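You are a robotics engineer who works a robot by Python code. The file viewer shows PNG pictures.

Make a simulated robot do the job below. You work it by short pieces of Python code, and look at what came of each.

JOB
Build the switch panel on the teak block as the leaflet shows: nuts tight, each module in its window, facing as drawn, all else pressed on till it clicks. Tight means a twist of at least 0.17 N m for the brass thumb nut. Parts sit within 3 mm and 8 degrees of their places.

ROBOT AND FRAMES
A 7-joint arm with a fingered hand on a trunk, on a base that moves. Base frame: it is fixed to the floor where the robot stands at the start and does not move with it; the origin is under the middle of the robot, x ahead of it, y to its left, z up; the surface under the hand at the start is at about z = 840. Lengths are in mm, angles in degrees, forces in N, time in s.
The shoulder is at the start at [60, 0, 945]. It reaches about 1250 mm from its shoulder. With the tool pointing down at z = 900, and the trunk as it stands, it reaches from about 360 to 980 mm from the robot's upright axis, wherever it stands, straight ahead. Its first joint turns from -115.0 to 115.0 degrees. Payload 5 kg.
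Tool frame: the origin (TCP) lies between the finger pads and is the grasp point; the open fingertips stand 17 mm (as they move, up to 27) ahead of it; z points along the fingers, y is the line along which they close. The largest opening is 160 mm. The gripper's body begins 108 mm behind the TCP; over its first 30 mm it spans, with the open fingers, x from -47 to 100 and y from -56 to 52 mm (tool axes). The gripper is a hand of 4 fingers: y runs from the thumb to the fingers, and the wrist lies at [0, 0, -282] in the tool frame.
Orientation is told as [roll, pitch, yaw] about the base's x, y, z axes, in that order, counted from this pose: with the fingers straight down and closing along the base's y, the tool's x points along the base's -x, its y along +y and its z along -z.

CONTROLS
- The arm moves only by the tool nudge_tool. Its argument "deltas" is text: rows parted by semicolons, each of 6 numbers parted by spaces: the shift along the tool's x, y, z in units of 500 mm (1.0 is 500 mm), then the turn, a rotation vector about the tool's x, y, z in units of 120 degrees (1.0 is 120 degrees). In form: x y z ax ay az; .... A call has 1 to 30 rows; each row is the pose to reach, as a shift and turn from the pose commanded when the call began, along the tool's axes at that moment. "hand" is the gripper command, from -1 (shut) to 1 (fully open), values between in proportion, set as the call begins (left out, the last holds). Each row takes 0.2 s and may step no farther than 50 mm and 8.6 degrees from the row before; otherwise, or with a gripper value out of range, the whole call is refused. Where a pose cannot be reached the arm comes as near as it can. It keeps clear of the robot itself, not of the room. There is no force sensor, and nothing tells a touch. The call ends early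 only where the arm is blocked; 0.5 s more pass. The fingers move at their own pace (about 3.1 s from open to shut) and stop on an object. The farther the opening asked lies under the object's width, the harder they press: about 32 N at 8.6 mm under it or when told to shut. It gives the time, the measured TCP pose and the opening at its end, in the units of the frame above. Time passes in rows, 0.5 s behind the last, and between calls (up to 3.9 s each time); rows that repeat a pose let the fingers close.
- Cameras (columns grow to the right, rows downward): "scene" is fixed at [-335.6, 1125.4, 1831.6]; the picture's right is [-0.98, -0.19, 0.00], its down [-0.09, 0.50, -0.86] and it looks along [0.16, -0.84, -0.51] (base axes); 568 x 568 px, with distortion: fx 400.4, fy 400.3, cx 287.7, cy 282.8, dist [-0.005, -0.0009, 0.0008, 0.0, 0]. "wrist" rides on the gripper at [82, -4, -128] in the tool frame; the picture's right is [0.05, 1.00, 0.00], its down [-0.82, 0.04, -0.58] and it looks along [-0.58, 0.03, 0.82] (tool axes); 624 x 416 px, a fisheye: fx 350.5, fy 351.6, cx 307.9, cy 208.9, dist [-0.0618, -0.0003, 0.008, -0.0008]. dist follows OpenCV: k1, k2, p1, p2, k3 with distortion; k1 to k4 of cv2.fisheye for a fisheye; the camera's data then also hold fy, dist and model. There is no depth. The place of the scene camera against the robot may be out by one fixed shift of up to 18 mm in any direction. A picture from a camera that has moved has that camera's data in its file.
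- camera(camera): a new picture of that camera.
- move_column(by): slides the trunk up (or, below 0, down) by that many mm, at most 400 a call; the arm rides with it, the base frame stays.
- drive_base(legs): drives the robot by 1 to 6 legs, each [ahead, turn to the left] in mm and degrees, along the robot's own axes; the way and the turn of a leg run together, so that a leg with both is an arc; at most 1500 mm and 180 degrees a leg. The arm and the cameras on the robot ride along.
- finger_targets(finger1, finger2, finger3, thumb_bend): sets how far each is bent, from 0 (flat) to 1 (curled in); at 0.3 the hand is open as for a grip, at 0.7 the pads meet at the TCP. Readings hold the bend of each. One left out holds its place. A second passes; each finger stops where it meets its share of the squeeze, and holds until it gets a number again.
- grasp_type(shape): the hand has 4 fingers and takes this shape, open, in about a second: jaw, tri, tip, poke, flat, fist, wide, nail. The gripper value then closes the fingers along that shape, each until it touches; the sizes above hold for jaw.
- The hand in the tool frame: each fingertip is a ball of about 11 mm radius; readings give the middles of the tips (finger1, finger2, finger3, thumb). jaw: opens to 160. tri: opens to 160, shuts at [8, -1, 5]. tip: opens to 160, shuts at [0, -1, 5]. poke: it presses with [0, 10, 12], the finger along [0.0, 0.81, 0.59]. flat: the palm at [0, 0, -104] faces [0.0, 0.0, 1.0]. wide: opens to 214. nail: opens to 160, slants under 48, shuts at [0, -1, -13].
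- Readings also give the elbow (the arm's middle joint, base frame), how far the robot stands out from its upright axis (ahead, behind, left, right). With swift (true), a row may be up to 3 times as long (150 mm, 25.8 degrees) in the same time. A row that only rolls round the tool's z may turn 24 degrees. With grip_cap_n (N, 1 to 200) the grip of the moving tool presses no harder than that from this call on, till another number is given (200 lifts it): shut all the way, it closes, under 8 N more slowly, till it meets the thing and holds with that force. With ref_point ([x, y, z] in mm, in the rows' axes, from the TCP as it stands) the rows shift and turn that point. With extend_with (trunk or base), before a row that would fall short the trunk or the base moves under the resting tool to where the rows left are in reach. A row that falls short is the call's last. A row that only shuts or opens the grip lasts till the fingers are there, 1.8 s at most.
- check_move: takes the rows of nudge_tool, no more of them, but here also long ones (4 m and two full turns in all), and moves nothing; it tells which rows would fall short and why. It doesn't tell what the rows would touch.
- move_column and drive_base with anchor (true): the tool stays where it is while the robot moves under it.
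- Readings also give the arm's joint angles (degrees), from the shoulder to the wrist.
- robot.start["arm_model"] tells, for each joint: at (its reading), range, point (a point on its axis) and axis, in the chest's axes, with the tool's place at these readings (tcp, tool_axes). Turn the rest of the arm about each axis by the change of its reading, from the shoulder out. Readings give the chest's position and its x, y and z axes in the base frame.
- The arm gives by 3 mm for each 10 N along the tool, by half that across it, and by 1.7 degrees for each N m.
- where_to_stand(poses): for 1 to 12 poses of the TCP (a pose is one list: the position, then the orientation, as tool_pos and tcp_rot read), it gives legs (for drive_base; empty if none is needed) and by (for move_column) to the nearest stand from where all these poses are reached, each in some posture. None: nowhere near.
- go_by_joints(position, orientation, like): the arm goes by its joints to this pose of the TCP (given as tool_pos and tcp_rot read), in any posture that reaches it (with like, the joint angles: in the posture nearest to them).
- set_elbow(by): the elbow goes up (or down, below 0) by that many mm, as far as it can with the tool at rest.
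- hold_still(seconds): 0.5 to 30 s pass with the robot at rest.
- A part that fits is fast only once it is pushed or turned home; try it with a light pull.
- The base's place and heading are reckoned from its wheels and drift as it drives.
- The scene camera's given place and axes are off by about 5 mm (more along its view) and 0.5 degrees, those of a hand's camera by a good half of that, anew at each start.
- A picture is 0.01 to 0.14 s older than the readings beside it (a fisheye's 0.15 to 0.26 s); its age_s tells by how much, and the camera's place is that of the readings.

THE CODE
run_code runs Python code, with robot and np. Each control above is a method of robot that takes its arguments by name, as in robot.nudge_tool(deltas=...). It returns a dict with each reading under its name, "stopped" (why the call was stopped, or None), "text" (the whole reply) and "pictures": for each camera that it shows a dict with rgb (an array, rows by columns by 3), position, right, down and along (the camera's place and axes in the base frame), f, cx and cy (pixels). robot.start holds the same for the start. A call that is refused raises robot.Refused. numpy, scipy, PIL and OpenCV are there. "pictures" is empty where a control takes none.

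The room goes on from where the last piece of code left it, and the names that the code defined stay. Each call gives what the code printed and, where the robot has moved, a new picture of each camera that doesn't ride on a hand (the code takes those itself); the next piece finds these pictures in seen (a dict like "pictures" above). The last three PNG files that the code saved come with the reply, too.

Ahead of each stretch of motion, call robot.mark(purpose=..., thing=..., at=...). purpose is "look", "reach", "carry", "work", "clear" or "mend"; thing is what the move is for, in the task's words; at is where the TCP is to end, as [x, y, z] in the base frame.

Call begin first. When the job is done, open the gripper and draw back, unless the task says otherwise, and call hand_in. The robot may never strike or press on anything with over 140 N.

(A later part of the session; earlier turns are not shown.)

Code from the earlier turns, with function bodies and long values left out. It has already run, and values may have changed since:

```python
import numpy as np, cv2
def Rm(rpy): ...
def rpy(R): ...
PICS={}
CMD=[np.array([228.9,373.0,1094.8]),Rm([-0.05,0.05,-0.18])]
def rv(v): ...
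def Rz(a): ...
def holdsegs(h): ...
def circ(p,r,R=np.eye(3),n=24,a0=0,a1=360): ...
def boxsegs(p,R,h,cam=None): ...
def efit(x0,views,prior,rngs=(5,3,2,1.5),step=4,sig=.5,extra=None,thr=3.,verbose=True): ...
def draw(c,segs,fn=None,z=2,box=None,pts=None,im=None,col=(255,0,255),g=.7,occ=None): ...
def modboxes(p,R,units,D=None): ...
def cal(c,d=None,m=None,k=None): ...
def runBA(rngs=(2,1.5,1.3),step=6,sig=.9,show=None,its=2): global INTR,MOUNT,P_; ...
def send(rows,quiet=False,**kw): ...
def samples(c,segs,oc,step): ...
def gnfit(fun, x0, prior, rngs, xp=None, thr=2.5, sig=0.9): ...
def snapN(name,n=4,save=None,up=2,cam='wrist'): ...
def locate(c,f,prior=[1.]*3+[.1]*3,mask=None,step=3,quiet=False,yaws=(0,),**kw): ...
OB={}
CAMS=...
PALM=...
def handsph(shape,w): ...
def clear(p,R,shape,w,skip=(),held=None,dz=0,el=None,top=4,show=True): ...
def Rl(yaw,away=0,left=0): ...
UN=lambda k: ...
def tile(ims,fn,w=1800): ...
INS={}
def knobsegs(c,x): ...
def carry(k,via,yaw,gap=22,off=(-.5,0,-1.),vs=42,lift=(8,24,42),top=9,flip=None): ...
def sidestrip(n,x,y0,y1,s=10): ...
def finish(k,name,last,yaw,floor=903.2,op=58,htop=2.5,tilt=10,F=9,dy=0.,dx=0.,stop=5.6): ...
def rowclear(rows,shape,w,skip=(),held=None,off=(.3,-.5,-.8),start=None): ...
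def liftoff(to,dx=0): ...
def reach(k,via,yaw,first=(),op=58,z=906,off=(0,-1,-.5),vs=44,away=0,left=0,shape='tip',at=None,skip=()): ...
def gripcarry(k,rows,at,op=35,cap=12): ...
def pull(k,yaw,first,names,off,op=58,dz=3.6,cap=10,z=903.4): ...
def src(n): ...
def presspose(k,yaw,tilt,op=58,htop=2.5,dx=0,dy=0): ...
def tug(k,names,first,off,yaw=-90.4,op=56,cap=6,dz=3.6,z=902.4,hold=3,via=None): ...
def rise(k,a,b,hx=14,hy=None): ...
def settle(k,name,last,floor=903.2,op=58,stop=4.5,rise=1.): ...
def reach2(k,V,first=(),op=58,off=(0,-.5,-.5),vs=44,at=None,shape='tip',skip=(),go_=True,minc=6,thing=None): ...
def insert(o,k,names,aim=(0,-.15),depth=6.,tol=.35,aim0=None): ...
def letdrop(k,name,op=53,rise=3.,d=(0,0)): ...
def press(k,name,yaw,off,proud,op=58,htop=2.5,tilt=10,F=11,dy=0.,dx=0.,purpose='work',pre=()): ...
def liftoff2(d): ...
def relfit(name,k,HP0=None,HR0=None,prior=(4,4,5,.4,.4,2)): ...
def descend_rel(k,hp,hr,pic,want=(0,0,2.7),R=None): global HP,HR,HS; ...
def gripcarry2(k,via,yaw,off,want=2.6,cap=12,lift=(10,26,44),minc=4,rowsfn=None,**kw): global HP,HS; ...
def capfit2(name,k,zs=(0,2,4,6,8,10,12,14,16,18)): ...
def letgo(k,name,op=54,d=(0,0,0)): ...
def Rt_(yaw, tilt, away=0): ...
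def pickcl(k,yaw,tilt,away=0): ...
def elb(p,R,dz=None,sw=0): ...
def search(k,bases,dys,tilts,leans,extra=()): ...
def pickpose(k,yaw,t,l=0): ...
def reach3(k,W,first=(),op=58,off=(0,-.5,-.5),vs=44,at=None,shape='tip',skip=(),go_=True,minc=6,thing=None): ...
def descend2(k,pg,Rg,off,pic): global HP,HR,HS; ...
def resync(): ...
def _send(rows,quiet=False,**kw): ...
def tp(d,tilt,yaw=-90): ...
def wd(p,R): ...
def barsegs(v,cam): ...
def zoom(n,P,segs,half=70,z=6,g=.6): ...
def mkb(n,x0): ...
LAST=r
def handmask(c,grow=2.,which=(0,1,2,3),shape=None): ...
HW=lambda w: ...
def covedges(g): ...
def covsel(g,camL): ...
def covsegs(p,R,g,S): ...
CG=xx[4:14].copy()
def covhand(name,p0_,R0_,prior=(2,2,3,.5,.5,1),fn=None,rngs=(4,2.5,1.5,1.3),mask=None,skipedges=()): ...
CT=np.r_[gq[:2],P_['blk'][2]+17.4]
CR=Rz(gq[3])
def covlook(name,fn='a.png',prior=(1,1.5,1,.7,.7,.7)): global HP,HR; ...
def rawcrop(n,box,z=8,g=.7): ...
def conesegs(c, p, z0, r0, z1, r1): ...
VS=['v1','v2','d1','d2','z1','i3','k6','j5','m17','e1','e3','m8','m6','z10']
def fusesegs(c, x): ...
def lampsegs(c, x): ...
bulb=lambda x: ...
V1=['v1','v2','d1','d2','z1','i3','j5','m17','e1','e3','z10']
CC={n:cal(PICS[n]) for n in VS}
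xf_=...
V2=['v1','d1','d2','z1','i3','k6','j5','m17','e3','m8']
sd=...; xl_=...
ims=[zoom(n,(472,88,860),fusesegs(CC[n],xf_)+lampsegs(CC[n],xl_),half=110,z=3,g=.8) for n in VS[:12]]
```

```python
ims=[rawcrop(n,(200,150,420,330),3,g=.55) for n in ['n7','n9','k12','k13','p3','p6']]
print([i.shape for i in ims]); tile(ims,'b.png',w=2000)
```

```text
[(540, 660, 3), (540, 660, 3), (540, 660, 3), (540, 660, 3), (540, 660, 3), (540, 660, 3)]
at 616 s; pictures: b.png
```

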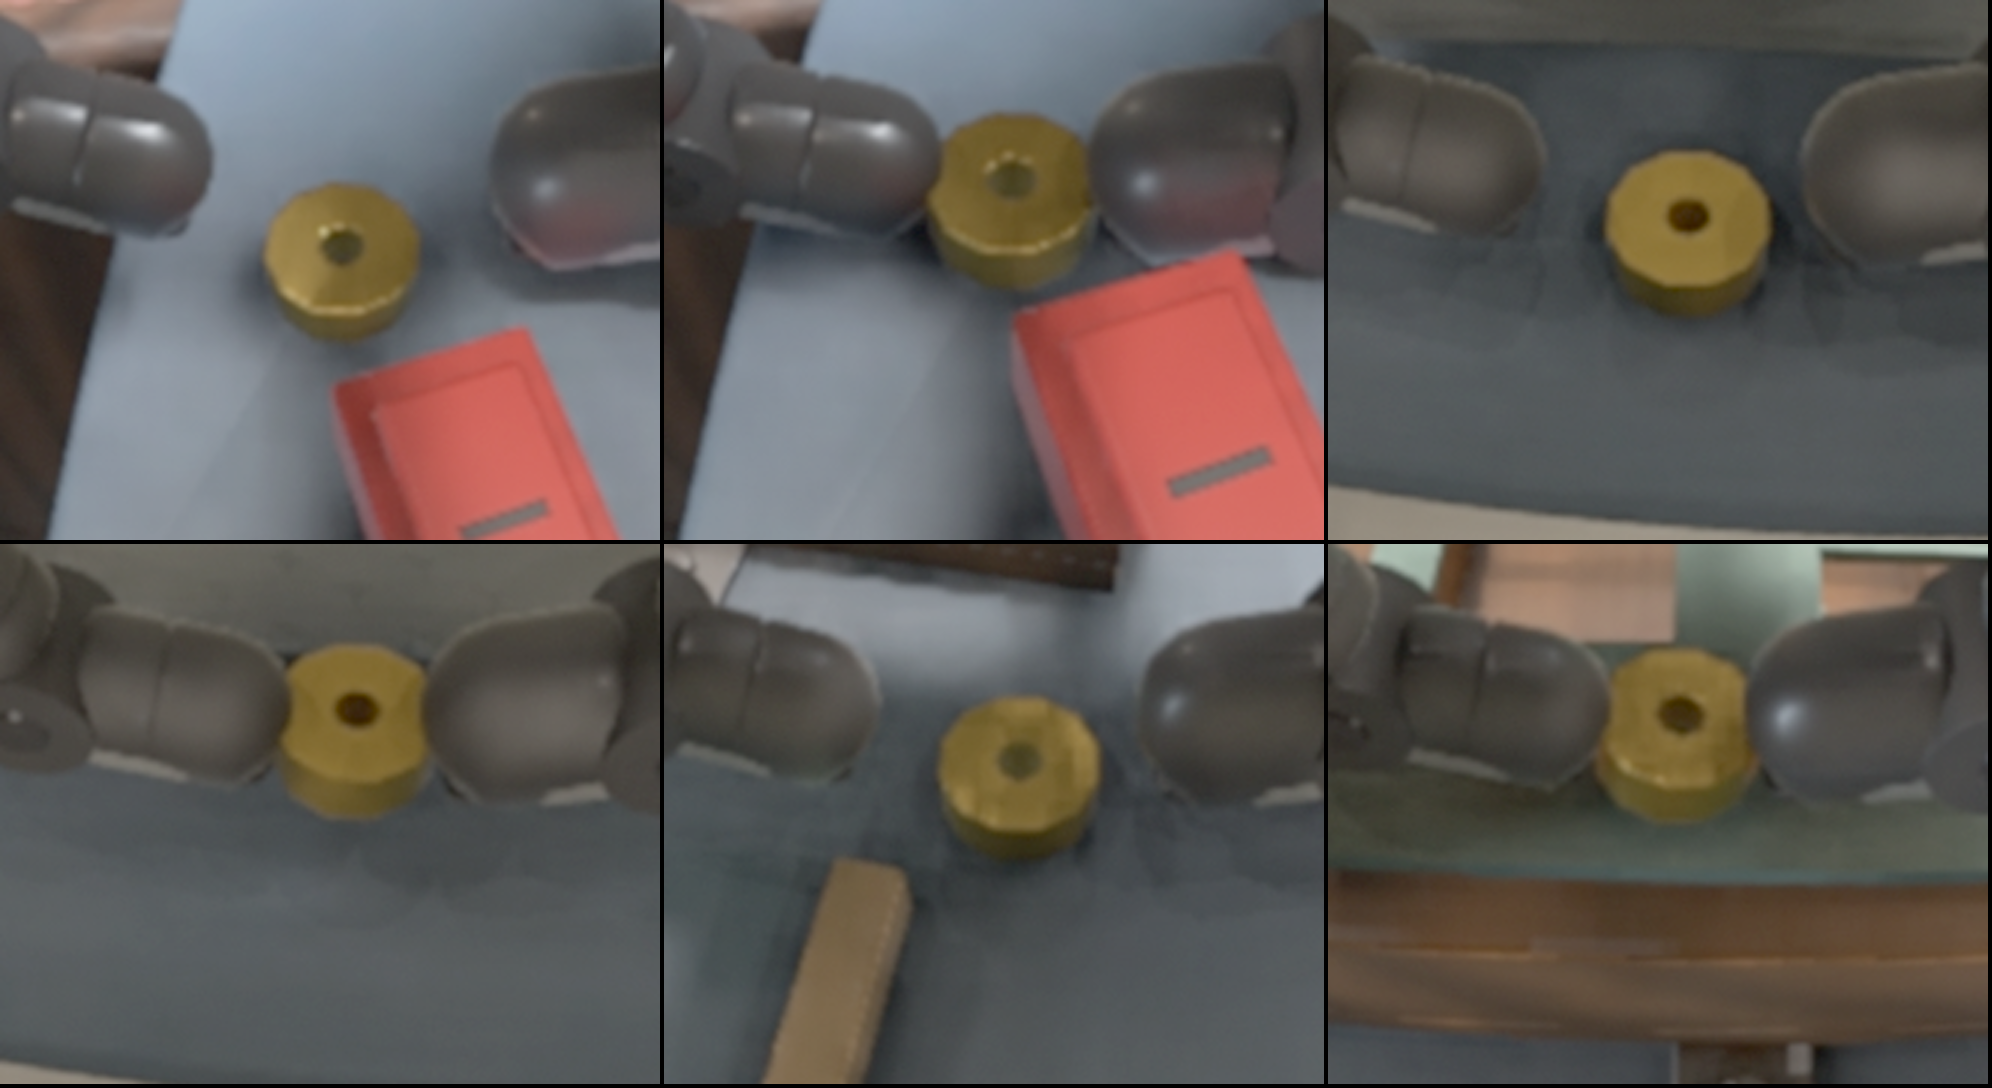

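```python
OB['cover']=(np.array([321.6,-32.7,885.6]),Rz(-.35),np.array([78.2,152.6,10.]))
OB['bar']=(np.array([321.6,-32.7,901.15]),Rz(-.35),np.array([6.,60.,5.55]))
OB['fuse']=(np.array([472.06,58.15,859.]),np.eye(3),np.array([17.8,7.9,6.4]))
OB['lamp']=(np.array([472.2,118.3,875.]),np.eye(3),np.array([14.,18.,23.]))
for k in('nutL','nutR'): OB.pop(k,None)
print(CAMS,PALM)
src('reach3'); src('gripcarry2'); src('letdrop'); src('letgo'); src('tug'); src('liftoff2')
print(LAST['text'])
```

```text
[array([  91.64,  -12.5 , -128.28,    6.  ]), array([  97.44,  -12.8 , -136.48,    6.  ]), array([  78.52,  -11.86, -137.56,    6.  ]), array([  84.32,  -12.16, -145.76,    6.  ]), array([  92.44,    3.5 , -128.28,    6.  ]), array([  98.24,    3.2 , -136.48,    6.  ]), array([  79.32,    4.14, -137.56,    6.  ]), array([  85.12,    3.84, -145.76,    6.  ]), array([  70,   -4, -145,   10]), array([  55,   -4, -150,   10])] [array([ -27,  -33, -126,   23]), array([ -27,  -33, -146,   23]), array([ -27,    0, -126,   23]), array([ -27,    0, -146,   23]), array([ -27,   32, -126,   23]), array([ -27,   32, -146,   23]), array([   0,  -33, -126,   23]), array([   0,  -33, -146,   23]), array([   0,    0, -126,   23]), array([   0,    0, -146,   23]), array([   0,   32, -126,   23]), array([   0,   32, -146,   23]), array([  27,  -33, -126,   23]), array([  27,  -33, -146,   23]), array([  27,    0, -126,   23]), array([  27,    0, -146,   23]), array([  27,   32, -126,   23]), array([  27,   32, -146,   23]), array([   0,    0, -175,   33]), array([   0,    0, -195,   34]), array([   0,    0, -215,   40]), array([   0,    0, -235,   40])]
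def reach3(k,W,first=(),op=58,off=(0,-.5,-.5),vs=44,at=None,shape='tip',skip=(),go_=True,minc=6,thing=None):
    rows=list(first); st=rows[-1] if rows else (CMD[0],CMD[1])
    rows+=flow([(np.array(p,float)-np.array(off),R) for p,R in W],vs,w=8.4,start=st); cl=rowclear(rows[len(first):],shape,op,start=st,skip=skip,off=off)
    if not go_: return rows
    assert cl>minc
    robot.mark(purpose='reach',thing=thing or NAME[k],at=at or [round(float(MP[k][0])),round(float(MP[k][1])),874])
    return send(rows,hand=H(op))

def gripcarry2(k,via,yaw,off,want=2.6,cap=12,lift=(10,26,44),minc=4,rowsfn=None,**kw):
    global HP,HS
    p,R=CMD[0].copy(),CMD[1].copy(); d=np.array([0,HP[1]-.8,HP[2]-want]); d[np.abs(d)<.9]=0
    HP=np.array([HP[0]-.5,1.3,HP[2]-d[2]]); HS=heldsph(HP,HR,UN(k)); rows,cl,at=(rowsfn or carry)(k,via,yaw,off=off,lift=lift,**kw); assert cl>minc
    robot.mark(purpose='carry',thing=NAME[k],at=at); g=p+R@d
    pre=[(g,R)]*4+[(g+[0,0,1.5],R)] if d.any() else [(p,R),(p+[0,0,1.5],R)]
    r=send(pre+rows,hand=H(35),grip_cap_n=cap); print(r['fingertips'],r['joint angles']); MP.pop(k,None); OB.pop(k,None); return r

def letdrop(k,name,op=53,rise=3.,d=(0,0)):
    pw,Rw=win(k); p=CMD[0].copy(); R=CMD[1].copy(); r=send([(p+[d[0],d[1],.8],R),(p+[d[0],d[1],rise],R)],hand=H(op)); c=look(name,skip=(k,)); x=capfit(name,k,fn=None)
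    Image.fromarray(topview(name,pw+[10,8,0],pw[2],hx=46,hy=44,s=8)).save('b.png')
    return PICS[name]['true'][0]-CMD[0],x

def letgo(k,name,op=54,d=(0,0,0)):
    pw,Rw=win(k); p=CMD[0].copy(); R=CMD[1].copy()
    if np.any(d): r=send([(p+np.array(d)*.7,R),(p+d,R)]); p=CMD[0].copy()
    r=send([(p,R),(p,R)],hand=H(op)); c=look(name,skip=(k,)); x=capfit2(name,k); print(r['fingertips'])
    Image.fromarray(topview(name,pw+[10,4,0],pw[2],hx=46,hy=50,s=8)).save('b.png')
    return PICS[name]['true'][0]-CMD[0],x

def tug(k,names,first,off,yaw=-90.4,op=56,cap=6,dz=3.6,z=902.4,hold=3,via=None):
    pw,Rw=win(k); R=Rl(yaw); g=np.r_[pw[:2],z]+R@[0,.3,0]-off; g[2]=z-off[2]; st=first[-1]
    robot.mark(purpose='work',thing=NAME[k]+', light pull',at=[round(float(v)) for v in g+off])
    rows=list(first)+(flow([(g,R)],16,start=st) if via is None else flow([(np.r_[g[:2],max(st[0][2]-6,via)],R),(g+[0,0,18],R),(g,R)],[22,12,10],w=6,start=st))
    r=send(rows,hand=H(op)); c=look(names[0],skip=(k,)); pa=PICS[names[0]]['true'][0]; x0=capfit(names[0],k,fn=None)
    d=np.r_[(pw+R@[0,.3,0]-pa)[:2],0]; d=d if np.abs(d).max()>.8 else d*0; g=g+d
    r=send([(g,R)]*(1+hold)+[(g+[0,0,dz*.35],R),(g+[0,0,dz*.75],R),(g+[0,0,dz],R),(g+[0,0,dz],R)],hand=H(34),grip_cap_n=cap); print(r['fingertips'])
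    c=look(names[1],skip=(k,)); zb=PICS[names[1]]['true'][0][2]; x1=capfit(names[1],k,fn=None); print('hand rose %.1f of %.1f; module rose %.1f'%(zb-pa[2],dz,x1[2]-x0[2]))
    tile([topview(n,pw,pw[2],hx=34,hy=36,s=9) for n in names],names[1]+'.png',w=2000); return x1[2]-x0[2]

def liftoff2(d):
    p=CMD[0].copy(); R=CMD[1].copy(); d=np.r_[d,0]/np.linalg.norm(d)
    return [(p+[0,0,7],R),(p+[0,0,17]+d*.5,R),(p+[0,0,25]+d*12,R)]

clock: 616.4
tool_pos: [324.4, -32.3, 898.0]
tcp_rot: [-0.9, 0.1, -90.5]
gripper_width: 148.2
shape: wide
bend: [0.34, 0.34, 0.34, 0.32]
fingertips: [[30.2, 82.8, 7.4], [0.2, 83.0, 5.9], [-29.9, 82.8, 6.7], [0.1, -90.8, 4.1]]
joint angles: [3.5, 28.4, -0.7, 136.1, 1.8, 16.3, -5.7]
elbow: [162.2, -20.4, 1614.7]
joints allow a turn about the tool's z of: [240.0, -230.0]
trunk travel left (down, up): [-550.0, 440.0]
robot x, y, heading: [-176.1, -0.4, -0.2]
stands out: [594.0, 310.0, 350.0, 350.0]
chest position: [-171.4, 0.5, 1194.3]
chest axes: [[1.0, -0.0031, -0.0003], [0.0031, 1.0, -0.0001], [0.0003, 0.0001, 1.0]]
at 616 s; pictures: none, as the robot has not moved
```

```python
ims=[]
for n in ['u2','u3']:
    c=cal(PICS[n]); print(n,PICS[n]['true'][0],rpy(PICS[n]['true'][1]))
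    ims.append(draw(c,knobsegs(c,[714.9,-391.8,13.75,13.6]),None,z=1.4,g=.55)); 
for n in ['u2','u3']: ims.append(zoom(n,(714.9,-391.8,846),[],half=70,z=9,g=.45))
tile(ims,'c.png')
```

```text
u2 [ 709.6  -310.69  902.48] [ 0.17 -2.66 -3.57]
Traceback (most recent call last):
  File "code290", line 4, in <module>
    c=cal(PICS[n]); print(n,PICS[n]['true'][0],rpy(PICS[n]['true'][1]))
                            ~~~~~~~^^^^^^^^
KeyError: 'true'
at 616 s; pictures: none, as the robot has not moved
```

```python
ims=[]
for n in ['u1','u2','u3']:
    c=cal(PICS[n]); print(n,PICS[n]['tp'][0],rpy(PICS[n]['tp'][1]),PICS[n].get('d'))
    ims.append(draw(c,knobsegs(c,[714.9,-391.8,13.75,13.6]),None,z=1.4,g=.55)); 
for n in ['u2','u3']: ims.append(zoom(n,(714.9,-391.8,846),[],half=70,z=9,g=.45))
tile(ims,'c.png')
```

```text
u1 [706.58  -3.27 910.93] [ 0.38 -1.87 -4.06] [ 0.48  0.32 -1.03  0.05  0.05 -0.15]
u2 [ 708.8  -310.69  901.9 ] [ 0.14 -2.64 -3.53] [ 0.8   0.    0.58  0.03 -0.01 -0.04]
u3 [ 705.68 -311.38  877.83] [ 0.13 -2.87 -4.6 ] None
at 616 s; pictures: c.png
```

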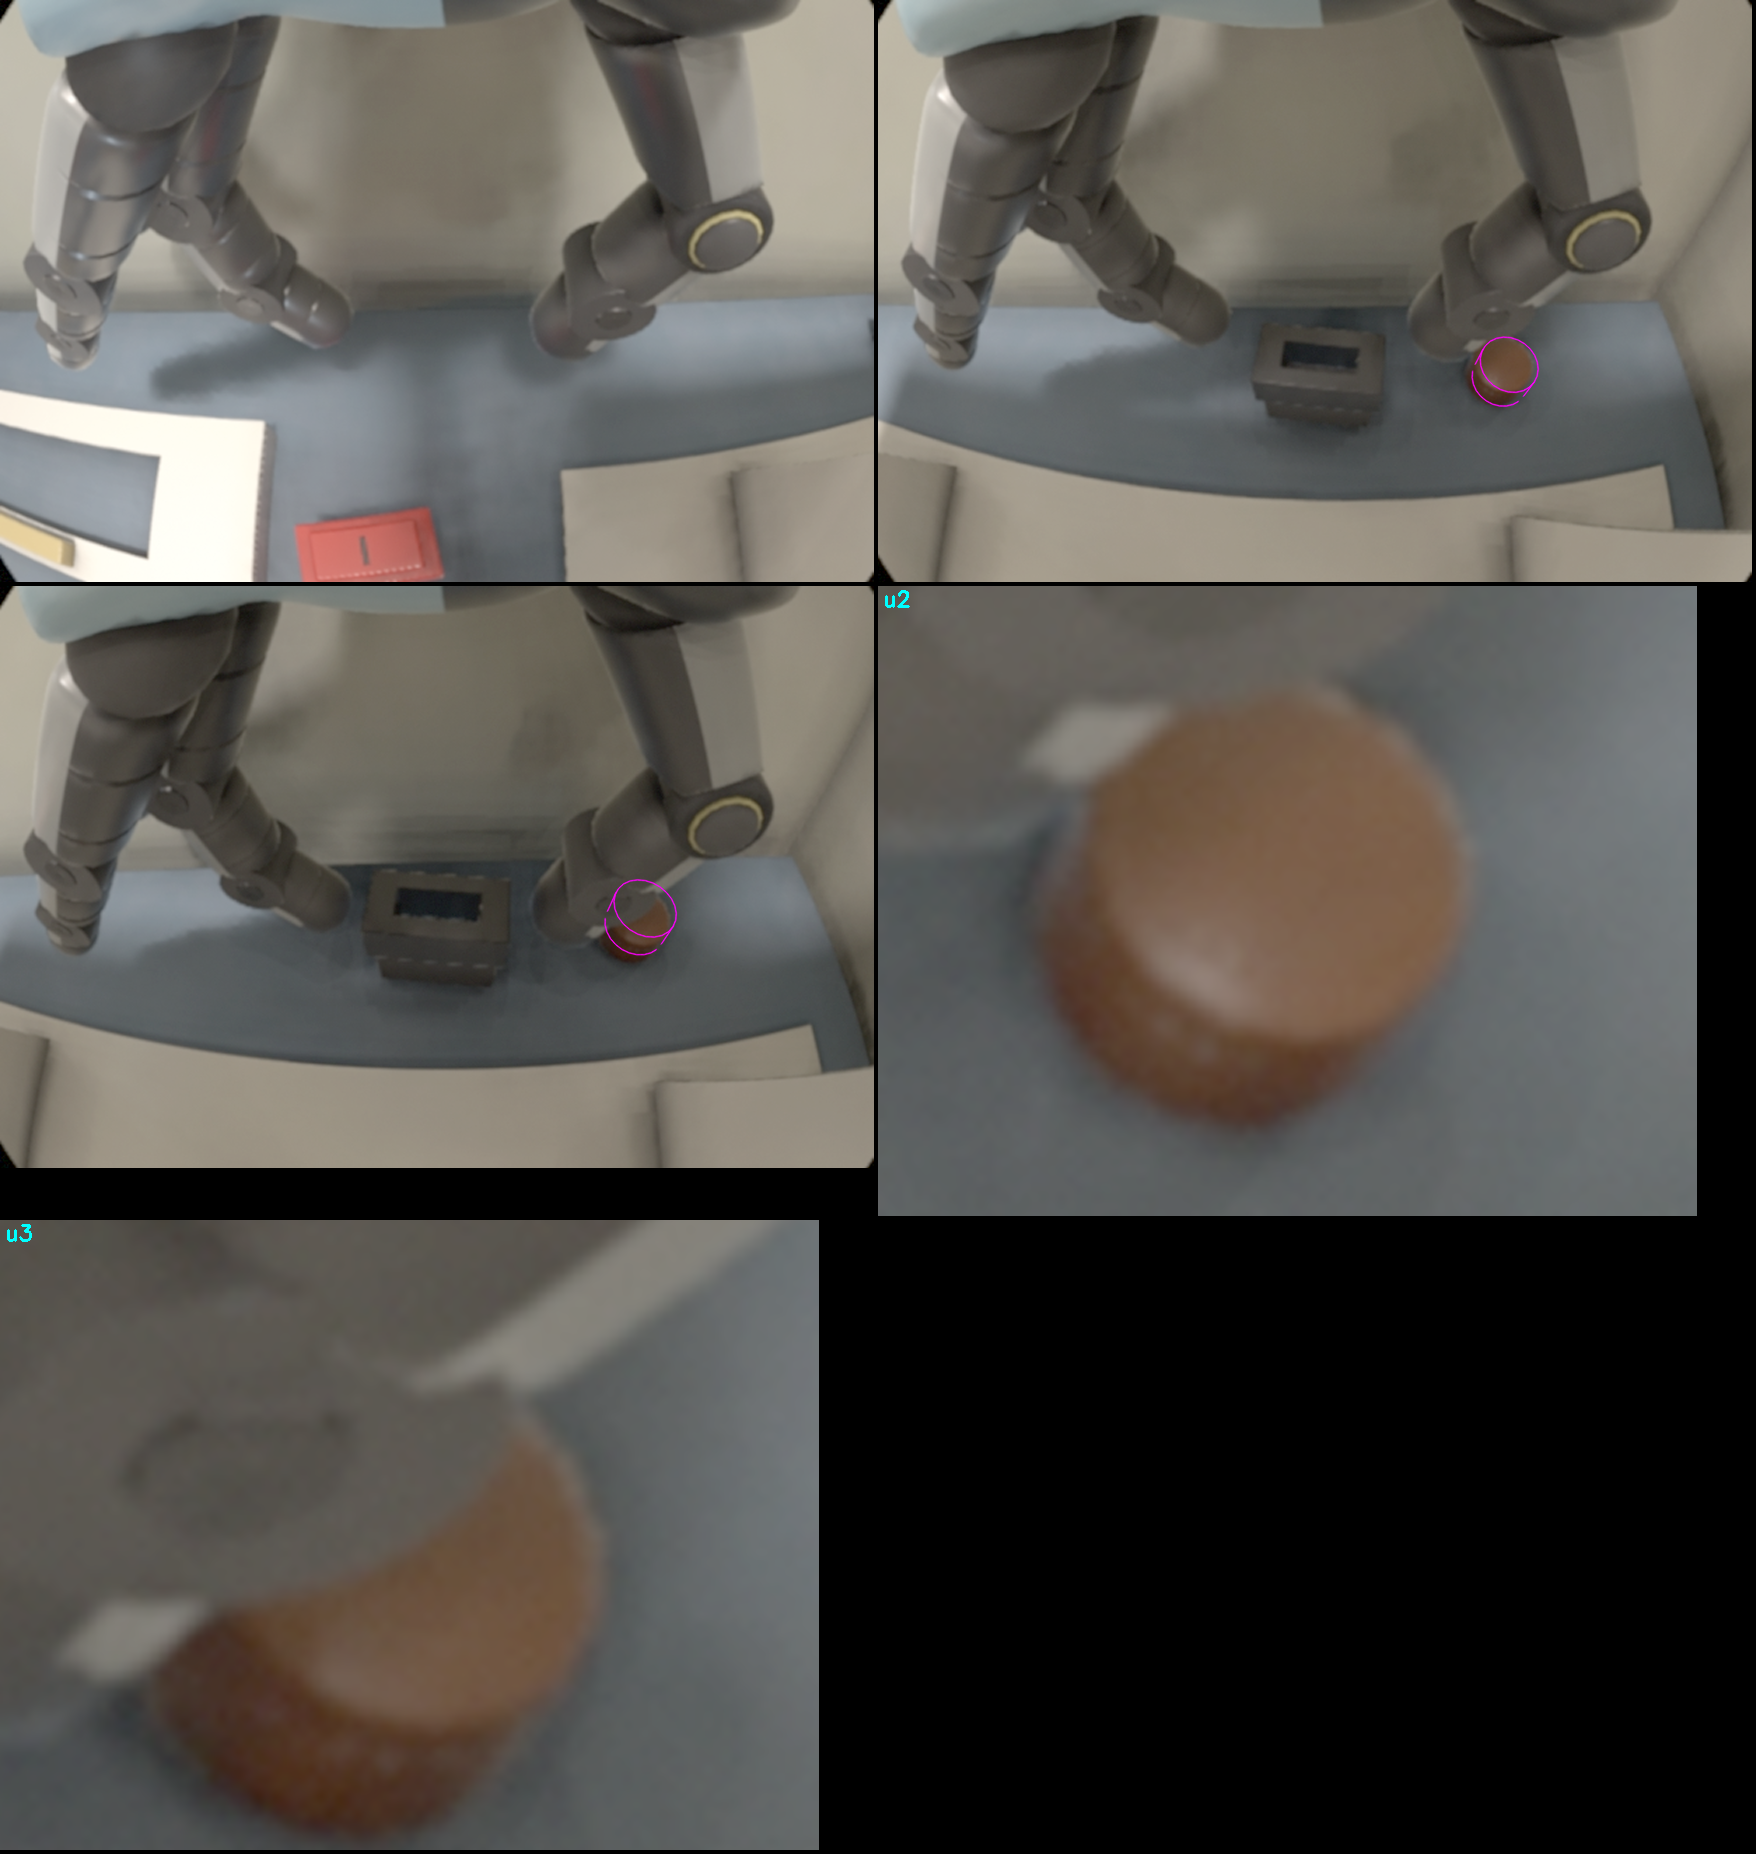

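```python
KN=np.array([714.9,-391.8,838.7])
def knobpose(shape,yaw,away,tilt=0,w=38):
    R=Rl(yaw,away,0)
    # 'away' about the closing axis rather than base y
    R=Rz(yaw)@rv([0,-away,0])@rv([tilt,0,0])@Rm([0,0,0])
    mid=np.array([0,0,5.]) if shape=='tip' else np.array([0,0,-13.5])
    zc=15 if shape=='tip' else 13.3
    return KN+[0,0,zc]-R@mid,R
for shape in('tip','nail'):
    res_=[]
    for yaw in range(-40,41,5):
        for away in np.arange(-12,16.1,2):
            p,R=knobpose(shape,yaw,away)
            S=handsph(shape,38)
            o=clear(p,R,shape,38,skip=('knob','table'),el=elb(p,R),show=False)
            res_.append((o[0][0],yaw,away,[(a,b,round(d,1)) for d,a,b in o[:4]]))
    res_.sort(key=lambda t:-t[0]); print(shape)
    for r_ in res_[:10]: print(r_)
```

```text
tip
(np.float64(11.57759525591857), 20, np.float64(8.0), [('wrist', 'leaf', np.float64(11.6)), ('palm', 'wall', np.float64(12.8)), ('fore', 'gus2', np.float64(13.6)), ('f1', 'plate', np.float64(14.8))])
(np.float64(10.848486390952303), 15, np.float64(6.0), [('palm', 'wall', np.float64(10.8)), ('f1', 'plate', np.float64(15.9)), ('cam', 'gus2', np.float64(18.9)), ('fore', 'leaf', np.float64(19.5))])
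(np.float64(10.612381531966495), 15, np.float64(8.0), [('wrist', 'leaf', np.float64(10.6)), ('fore', 'gus2', np.float64(14.0)), ('f1', 'plate', np.float64(14.8)), ('palm', 'wall', np.float64(15.3))])
(np.float64(10.444940623937782), 25, np.float64(8.0), [('palm', 'wall', np.float64(10.4)), ('wrist', 'leaf', np.float64(12.4)), ('fore', 'gus2', np.float64(13.7)), ('f1', 'plate', np.float64(14.8))])
(np.float64(9.806575830553982), 10, np.float64(6.0), [('cam', 'gus2', np.float64(9.8)), ('palm', 'wall', np.float64(13.4)), ('f1', 'plate', np.float64(15.9)), ('fore', 'leaf', np.float64(19.4))])
(np.float64(9.781298455997309), 10, np.float64(8.0), [('cam', 'gus2', np.float64(9.8)), ('wrist', 'leaf', np.float64(10.0)), ('fore', 'gus2', np.float64(14.7)), ('f1', 'plate', np.float64(14.8))])
(np.float64(8.843842062540602), 10, np.float64(4.0), [('palm', 'wall', np.float64(8.8)), ('cam', 'gus2', np.float64(9.5)), ('f1', 'plate', np.float64(17.0)), ('wrist', 'wall', np.float64(20.3))])
(np.float64(8.44804929339466), 20, np.float64(6.0), [('palm', 'wall', np.float64(8.4)), ('f1', 'plate', np.float64(15.9)), ('fore', 'leaf', np.float64(19.6)), ('wrist', 'leaf', np.float64(20.2))])
(np.float64(8.233967554746073), 30, np.float64(8.0), [('palm', 'wall', np.float64(8.2)), ('wrist', 'leaf', np.float64(13.5)), ('fore', 'gus2', np.float64(14.2)), ('f1', 'plate', np.float64(14.8))])
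(np.float64(7.9449442227791), 40, np.float64(10.0), [('palm', 'wall', np.float64(7.9)), ('th', 'wall', np.float64(8.6)), ('wrist', 'leaf', np.float64(8.8)), ('fore', 'gus2', np.float64(9.4))])
nail
(np.float64(1.2427309434478957), 5, np.float64(0.0), [('wrist', 'wall', np.float64(1.2)), ('cam', 'gus2', np.float64(1.7)), ('palm', 'wall', np.float64(2.3)), ('f1', 'plate', np.float64(2.5))])
(np.float64(0.8475958280154368), -5, np.float64(0.0), [('cam', 'gus2', np.float64(0.8)), ('wrist', 'wall', np.float64(1.2)), ('palm', 'wall', np.float64(2.4)), ('f3', 'wall', np.float64(3.4))])
(np.float64(0.45703224995133773), 5, np.float64(2.0), [('cam', 'gus2', np.float64(0.5)), ('f1', 'plate', np.float64(1.8)), ('palm', 'wall', np.float64(6.3)), ('fore', 'leaf', np.float64(10.2))])
(np.float64(0.4177882902170609), 5, np.float64(6.0), [('cam', 'gus2', np.float64(0.4)), ('f1', 'plate', np.float64(0.5)), ('fore', 'leaf', np.float64(3.6)), ('wrist', 'leaf', np.float64(13.9))])
(np.float64(-0.003472342576401388), 5, np.float64(4.0), [('cam', 'gus2', np.float64(-0.0)), ('f1', 'plate', np.float64(1.1)), ('fore', 'leaf', np.float64(7.1)), ('palm', 'wall', np.float64(10.2))])
(np.float64(-0.8925874742866142), 5, np.float64(8.0), [('fore', 'leaf', np.float64(-0.9)), ('cam', 'gus2', np.float64(-0.1)), ('f1', 'plate', np.float64(0.0)), ('wrist', 'leaf', np.float64(4.7))])
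(np.float64(-1.0500000000000007), 10, np.float64(0.0), [('f1', 'plate', np.float64(-1.1)), ('palm', 'wall', np.float64(-0.2)), ('wrist', 'wall', np.float64(1.2)), ('cam', 'gus2', np.float64(9.7))])
(np.float64(-1.3014006895281796), -5, np.float64(2.0), [('cam', 'gus2', np.float64(-1.3)), ('f3', 'wall', np.float64(3.4)), ('palm', 'wall', np.float64(6.3)), ('fore', 'leaf', np.float64(10.3))])
(np.float64(-1.5170356678354509), 0, np.float64(0.0), [('cam', 'gus2', np.float64(-1.5)), ('wrist', 'wall', np.float64(1.2)), ('palm', 'wall', np.float64(5.1)), ('f3', 'wall', np.float64(11.1))])
(np.float64(-1.55079987837496), -5, np.float64(4.0), [('cam', 'gus2', np.float64(-1.6)), ('f3', 'wall', np.float64(3.5)), ('fore', 'leaf', np.float64(7.4)), ('palm', 'wall', np.float64(10.3))])
at 616 s; pictures: none, as the robot has not moved
```

```python
res_=[]
for yaw in (-15,-12,-9,8,10,12,15,18):
    for away in (1,2,3,4,5,6):
        for tilt in (0,1.5,3):
            R=Rz(yaw)@rv([0,-away,0])@rv([tilt,0,0])@Rm([0,0,0]); 
            th=np.array([0,-27,-14.5]); p=KN-R@[0,0,-13.5]; p[2]=838.7+14.2-(R@th)[2]
            o=clear(p,R,'nail',38,skip=('knob','table'),el=elb(p,R),show=False)
            res_.append((round(o[0][0],1),yaw,away,tilt,round((R@[0,1,0])[2],2),[(a,b,round(float(d),1)) for d,a,b in o[:5]]))
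res_.sort(key=lambda t:-t[0])
for r_ in res_[:14]: print(r_)
for n in ['n4','n5','n7','n8','n9','k12','p3']:
    c=PICS[n]; print(n,c.get('cmd',[None])[0],c['tp'][0],c['true'][0],rpy(c['true'][1]))
print(OB['plate'])
```

```text
(np.float64(5.4), 8, 3, 3, np.float64(0.05), [('f1', 'plate', 5.4), ('palm', 'wall', 5.7), ('fore', 'leaf', 8.9), ('cam', 'gus2', 11.1), ('wrist', 'wall', 12.2)])
(np.float64(4.9), 8, 4, 3, np.float64(0.05), [('f1', 'plate', 4.9), ('fore', 'leaf', 7.4), ('palm', 'wall', 7.7), ('cam', 'gus2', 11.2), ('fore', 'gus2', 14.8)])
(np.float64(4.6), 10, 4, 3, np.float64(0.05), [('f1', 'plate', 4.6), ('palm', 'wall', 6.4), ('fore', 'leaf', 7.5), ('cam', 'gus2', 14.6), ('fore', 'gus2', 15.0)])
(np.float64(4.6), 12, 4, 3, np.float64(0.05), [('f1', 'plate', 4.6), ('palm', 'wall', 5.2), ('fore', 'leaf', 7.6), ('fore', 'gus2', 15.2), ('wrist', 'wall', 15.5)])
(np.float64(4.5), 10, 3, 3, np.float64(0.05), [('palm', 'wall', 4.5), ('f1', 'plate', 5.2), ('fore', 'leaf', 9.0), ('wrist', 'wall', 11.6), ('cam', 'gus2', 14.5)])
(np.float64(4.3), 8, 5, 3, np.float64(0.05), [('f1', 'plate', 4.3), ('fore', 'leaf', 5.8), ('palm', 'wall', 9.6), ('fore', 'gus2', 11.4), ('cam', 'gus2', 11.5)])
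(np.float64(4.1), 10, 5, 3, np.float64(0.05), [('f1', 'plate', 4.1), ('fore', 'leaf', 5.9), ('palm', 'wall', 8.4), ('fore', 'gus2', 11.5), ('cam', 'gus2', 14.9)])
(np.float64(4.1), 12, 5, 3, np.float64(0.05), [('f1', 'plate', 4.1), ('fore', 'leaf', 6.0), ('palm', 'wall', 7.1), ('fore', 'gus2', 11.6), ('cam', 'gus2', 18.4)])
(np.float64(4.1), 15, 5, 3, np.float64(0.05), [('f1', 'plate', 4.1), ('palm', 'wall', 5.4), ('fore', 'leaf', 6.2), ('fore', 'gus2', 11.9), ('wrist', 'wall', 18.9)])
(np.float64(3.8), 8, 2, 3, np.float64(0.05), [('palm', 'wall', 3.8), ('f1', 'plate', 5.9), ('wrist', 'wall', 7.7), ('fore', 'leaf', 10.0), ('cam', 'gus2', 11.3)])
(np.float64(3.8), 8, 6, 3, np.float64(0.05), [('f1', 'plate', 3.8), ('fore', 'leaf', 4.5), ('fore', 'gus2', 8.5), ('palm', 'wall', 11.6), ('cam', 'gus2', 11.8)])
(np.float64(3.7), 18, 5, 3, np.float64(0.05), [('palm', 'wall', 3.7), ('f1', 'plate', 4.1), ('fore', 'leaf', 6.4), ('fore', 'gus2', 12.3), ('wrist', 'wall', 17.8)])
(np.float64(3.6), 10, 6, 3, np.float64(0.05), [('f1', 'plate', 3.6), ('fore', 'leaf', 4.6), ('fore', 'gus2', 7.9), ('palm', 'wall', 10.3), ('cam', 'gus2', 15.3)])
(np.float64(3.6), 12, 6, 3, np.float64(0.05), [('f1', 'plate', 3.6), ('fore', 'leaf', 4.6), ('fore', 'gus2', 8.0), ('palm', 'wall', 9.1), ('wrist', 'leaf', 16.8)])
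n4 [241.15 331.36 854.93] [241.54 332.47 858.49] [243.53 332.28 858.17] [-0.28  0.03 84.99]
n5 [241.15 331.36 858.13] [239.74 331.74 858.6 ] [241.93 332.03 858.99] [-0.05  0.09 84.98]
n7 [243.51 331.31 858.  ] [244.45 330.35 857.37] [246.36 331.45 856.98] [-0.05  0.18 92.82]
n8 [242.31 331.25 839.5 ] [243.17 331.42 838.58] [244.34 331.95 839.05] [-0.11  0.16 92.88]
n9 [242.31 331.25 836.7 ] [243.2  331.44 838.37] [244.29 332.29 837.52] [-0.15  0.13 92.87]
k12 [ 710.23 -182.14  851.82] [ 709.68 -183.63  851.42] [ 712.52 -184.66  849.75] [ 0.06 -1.29 -0.18]
p3 [ 391.  -229.5  852. ] [ 391.55 -231.4   851.21] [ 393.87 -230.33  849.5 ] [ 0.1  -0.11 98.92]
(array([ 569.38, -257.4 ,  840.25]), array([[ 1.  ,  0.03,  0.  ],
       [-0.03,  1.  , -0.  ],
       [-0.  ,  0.  ,  1.  ]]), array([ 96. , 211. ,   2.3]))
at 616 s; pictures: none, as the robot has not moved
```

```python
p,R=CMD[0].copy(),CMD[1].copy()
robot.mark(purpose='clear',thing='white cover',at=[330,-22,936])
rows=[(p+[-.3,0,-1.2],R),(p+[-1,0,-1.6],R),(p+[-1.5,0,-1.6],R),(p+[-1.5,0,-1.6],R)]
r=send(rows,hand=HW(180)); print(r['fingertips'],r['gripper_width'])
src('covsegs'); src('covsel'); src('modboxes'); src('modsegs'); print(CG,CT,rpy(CR) if False else CR); print({k:np.round(v[0],2) for k,v in INS.items()})
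```

```text
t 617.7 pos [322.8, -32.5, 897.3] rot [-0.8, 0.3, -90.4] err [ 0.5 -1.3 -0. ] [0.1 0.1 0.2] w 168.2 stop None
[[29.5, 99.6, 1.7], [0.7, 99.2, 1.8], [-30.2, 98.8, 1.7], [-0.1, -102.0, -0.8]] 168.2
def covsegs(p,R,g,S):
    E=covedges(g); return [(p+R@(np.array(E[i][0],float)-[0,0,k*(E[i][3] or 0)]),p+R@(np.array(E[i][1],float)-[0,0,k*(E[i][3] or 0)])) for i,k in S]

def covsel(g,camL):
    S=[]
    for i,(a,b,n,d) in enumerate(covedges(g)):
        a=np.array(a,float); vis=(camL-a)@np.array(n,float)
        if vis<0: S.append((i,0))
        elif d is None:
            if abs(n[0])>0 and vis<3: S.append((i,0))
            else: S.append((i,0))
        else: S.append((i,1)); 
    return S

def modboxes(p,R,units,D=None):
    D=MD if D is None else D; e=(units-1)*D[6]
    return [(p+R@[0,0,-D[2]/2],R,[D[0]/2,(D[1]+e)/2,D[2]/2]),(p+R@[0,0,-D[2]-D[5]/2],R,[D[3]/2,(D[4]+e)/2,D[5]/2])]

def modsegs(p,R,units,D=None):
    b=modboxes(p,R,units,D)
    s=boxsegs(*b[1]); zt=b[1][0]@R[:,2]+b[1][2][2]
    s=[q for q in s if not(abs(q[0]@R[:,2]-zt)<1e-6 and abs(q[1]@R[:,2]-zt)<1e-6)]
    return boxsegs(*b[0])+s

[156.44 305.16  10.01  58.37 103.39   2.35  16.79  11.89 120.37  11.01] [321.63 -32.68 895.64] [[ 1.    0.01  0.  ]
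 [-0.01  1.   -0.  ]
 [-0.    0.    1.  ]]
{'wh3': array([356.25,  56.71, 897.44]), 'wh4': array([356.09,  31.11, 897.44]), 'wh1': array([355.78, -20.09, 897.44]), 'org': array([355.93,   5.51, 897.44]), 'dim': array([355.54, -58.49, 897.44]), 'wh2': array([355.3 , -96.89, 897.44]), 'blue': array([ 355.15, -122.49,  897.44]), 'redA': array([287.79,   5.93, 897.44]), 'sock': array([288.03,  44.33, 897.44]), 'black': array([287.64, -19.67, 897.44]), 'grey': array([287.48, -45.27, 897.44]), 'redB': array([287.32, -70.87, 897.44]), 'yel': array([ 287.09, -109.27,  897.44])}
at 618 s; pictures: scene
```

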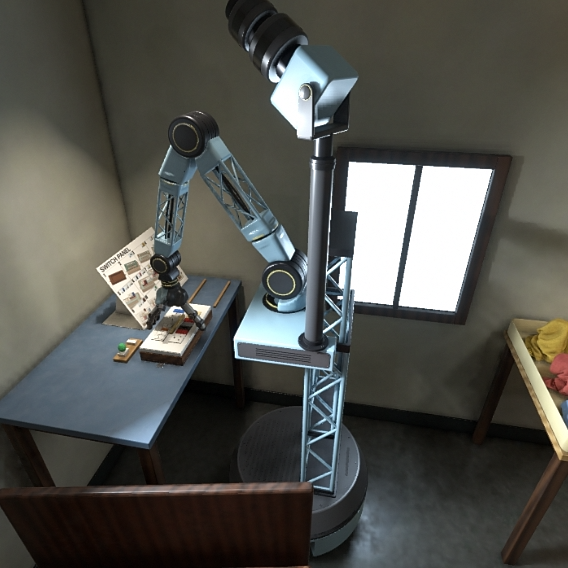

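```python
print([n for n in ['LM2','capsegs','COV','look2','FEAT','EXTRA'] if n in globals()])
COV=[CT+[.4,.7,.3],CR.copy()]
def capsegs(c=None):
    s=[];oc=[]
    for k,(p,R) in INS.items():
        b=modboxes(p,R,UN(k))[0]; h=b[2]
        s+=[(p+R@[a,b_,0],p+R@[c_,d,0]) for a,b_,c_,d in((-h[0],-h[1],h[0],-h[1]),(-h[0],h[1],h[0],h[1]),(-h[0],-h[1],-h[0],h[1]),(h[0],-h[1],h[0],h[1]))]
    return s
EXTRA={'fuse':OB['fuse'],'lamp':OB['lamp']}
def LM2(c,cover=True,caps=True):
    def g(P):
        s=holdsegs(P['hold'])+[((P['tab'][1],-510,P['tab'][4]),(P['tab'][1],150,P['tab'][4]))]
        if caps: s+=capsegs()
        if cover:
            cam=cal(c,np.zeros(6))['position']; s+=covsegs(*COV,CG,covsel(CG,COV[1].T@(cam-COV[0])))
        oc=[OB['leaf'],(np.array([321.8,-31.9,858]),np.eye(3),np.array([80,154,19.])),(OB['cover'][0],OB['cover'][1],OB['cover'][2]-[.5,.5,1.]),OB['bar']]+list(EXTRA.values())
        return s,oc
    return g
cc=snapN('z11',6); cc['shape']='wide'; m=handmask(cc)
c=locate(cc,LM2(cc,cover=False),mask=m)
S=covsel(CG,COV[1].T@(c['position']-COV[0])); P,T=samples(c,covsegs(*COV,CG,S),[OB['bar']],3)
o=gnfit(lambda x:(c,COV[0]+x[:3]+(P-COV[0])@rv(x[3:]).T,T),np.zeros(6),[1.5,1.5,1.5,.5,.5,.5],(3,2,1.5,1.3),thr=2.,sig=.6); print(o, 'cover-seat',COV[0]+o[0][:3]-CT)
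s,oc=LM2(cc)(P_); draw(c,s,'a.png',z=3,g=.7,occ=oc,box=(100,0,1248,832))
```

```text
['COV', 'EXTRA']
frames off [4.3 2.3 1.9 2.2 6.4 3.6]
vis-cmd [-0.79 -0.41 -0.36] [ 0.03 -0.05  0.05] sd [0.05 0.05 0.08] score 345/527 0.41
(array([-0.5 ,  0.29,  0.5 , -0.05, -0.08, -0.04]), array([0.02, 0.22, 0.05, 0.04, 0.04, 0.02]), np.float64(332.82711494303135), 415, np.float64(0.23824887192434757)) cover-seat [-0.1   0.99  0.8 ]
at 618 s; pictures: a.png
```

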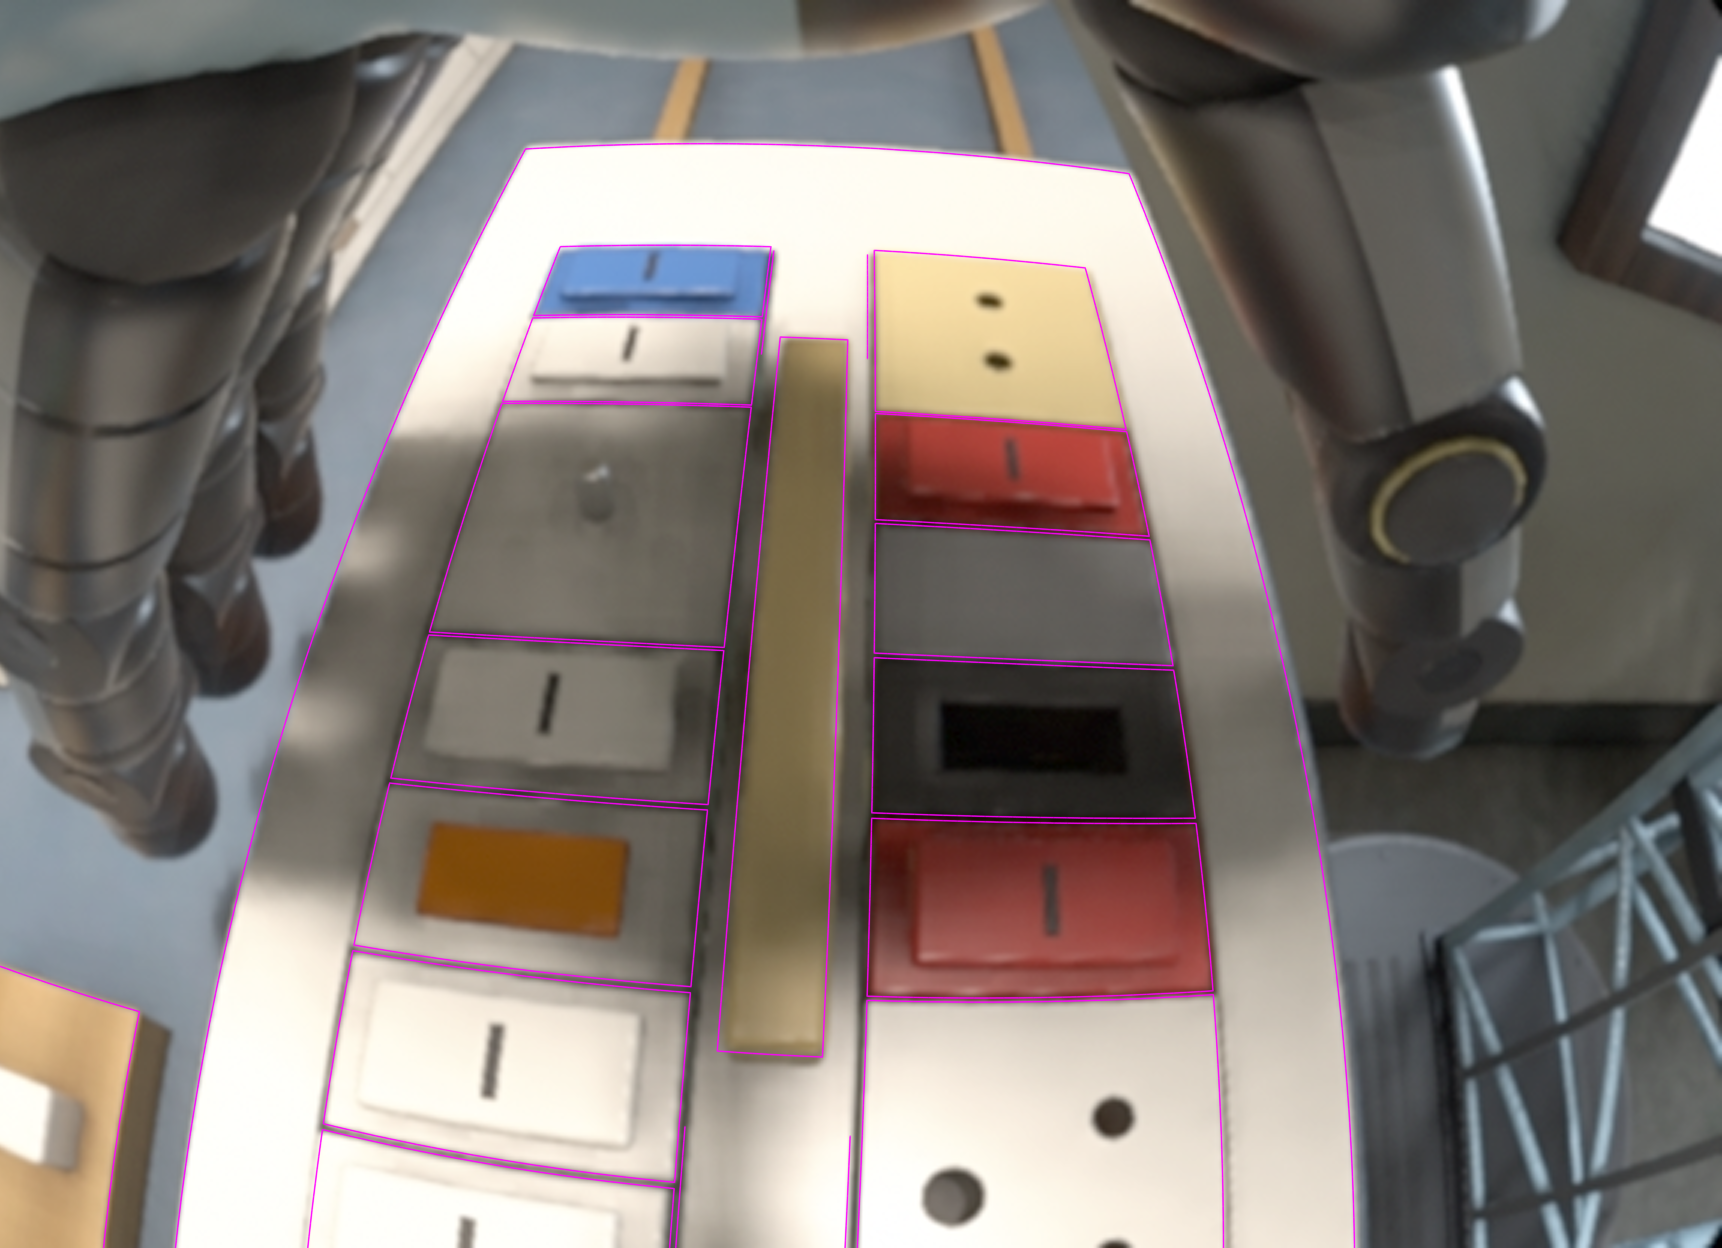

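```python
import types
def uses(nm):
    o=[]
    def names(co):
        s=set(co.co_names)
        for k in co.co_consts:
            if isinstance(k,types.CodeType): s|=names(k)
        return s
    for k,v in list(globals().items()):
        if isinstance(v,types.FunctionType) and nm in names(v.__code__): o.append(k)
    return o
print(uses('COV'),uses('EXTRA'))
def covrel(n):
    cc=PICS[n]; keep=cc.get('d'),cc.get('true'); c=locate(cc,LM2(cc,cover=False),mask=handmask(cc),quiet=True)
    S=covsel(CG,COV[1].T@(c['position']-COV[0])); P,T=samples(c,covsegs(*COV,CG,S),[OB['bar']],3)
    best=max((gnfit(lambda x:(c,COV[0]+x[:3]+(P-COV[0])@rv(x[3:]).T,T),np.r_[0,0,z0,0,0,0],[1.5,1.5,2.5,.5,.5,.5],(3,2,1.5,1.3),thr=2.,sig=.6) for z0 in (0,2,4)),key=lambda o:o[2])
    print(n,'cmd z %.1f'%cc['cmd'][0][2],'true %.1f'%cc['true'][0][2],'cover-seat',COV[0]+best[0][:3]-CT,best[0][3:],round(best[2])); return best[0]
for n in ['z7','z8','z9','z10','z11']: x=covrel(n)
```

```text
['adopt', 'LM2'] ['runBA', 'LM2']
z7 cmd z 897.1 true 898.7 cover-seat [-0.51  0.37  1.97] [ 0.33 -0.06 -0.17] 231
z8 cmd z 891.6 true 897.1 cover-seat [0.21 0.42 0.62] [ 0.   -0.1   0.13] 320
z9 cmd z 888.1 true 896.0 cover-seat [0.71 0.55 0.14] [-0.15 -0.09  0.06] 312
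z10 cmd z 898.9 true 897.3 cover-seat [0.72 0.58 0.11] [-0.18 -0.1   0.06] 310
z11 cmd z 897.3 true 897.0 cover-seat [-0.1   0.99  0.8 ] [-0.04 -0.08 -0.04] 333
at 618 s; pictures: none, as the robot has not moved
```

```python
cc=snapN('z12',8); cc['shape']='wide'; x=covrel('z12')
ims=[]
for n in ['z9','z10','z12']:
    c=cal(PICS[n]); S=covsel(CG,COV[1].T@(c['position']-CT)); ims.append(draw(c,covsegs(CT+[.4,.7,0],CR,CG,S),None,z=2,g=1.,box=(150,60,1100,832)))
tile(ims,'a.png',w=2000)
```

```text
frames off [2.3 1.2 1.  6.1 0.8 4.9 4.5 3.6]
z12 cmd z 897.3 true 897.0 cover-seat [-0.12  0.99  0.84] [-0.04 -0.08 -0.04] 333
at 618 s; pictures: a.png
```

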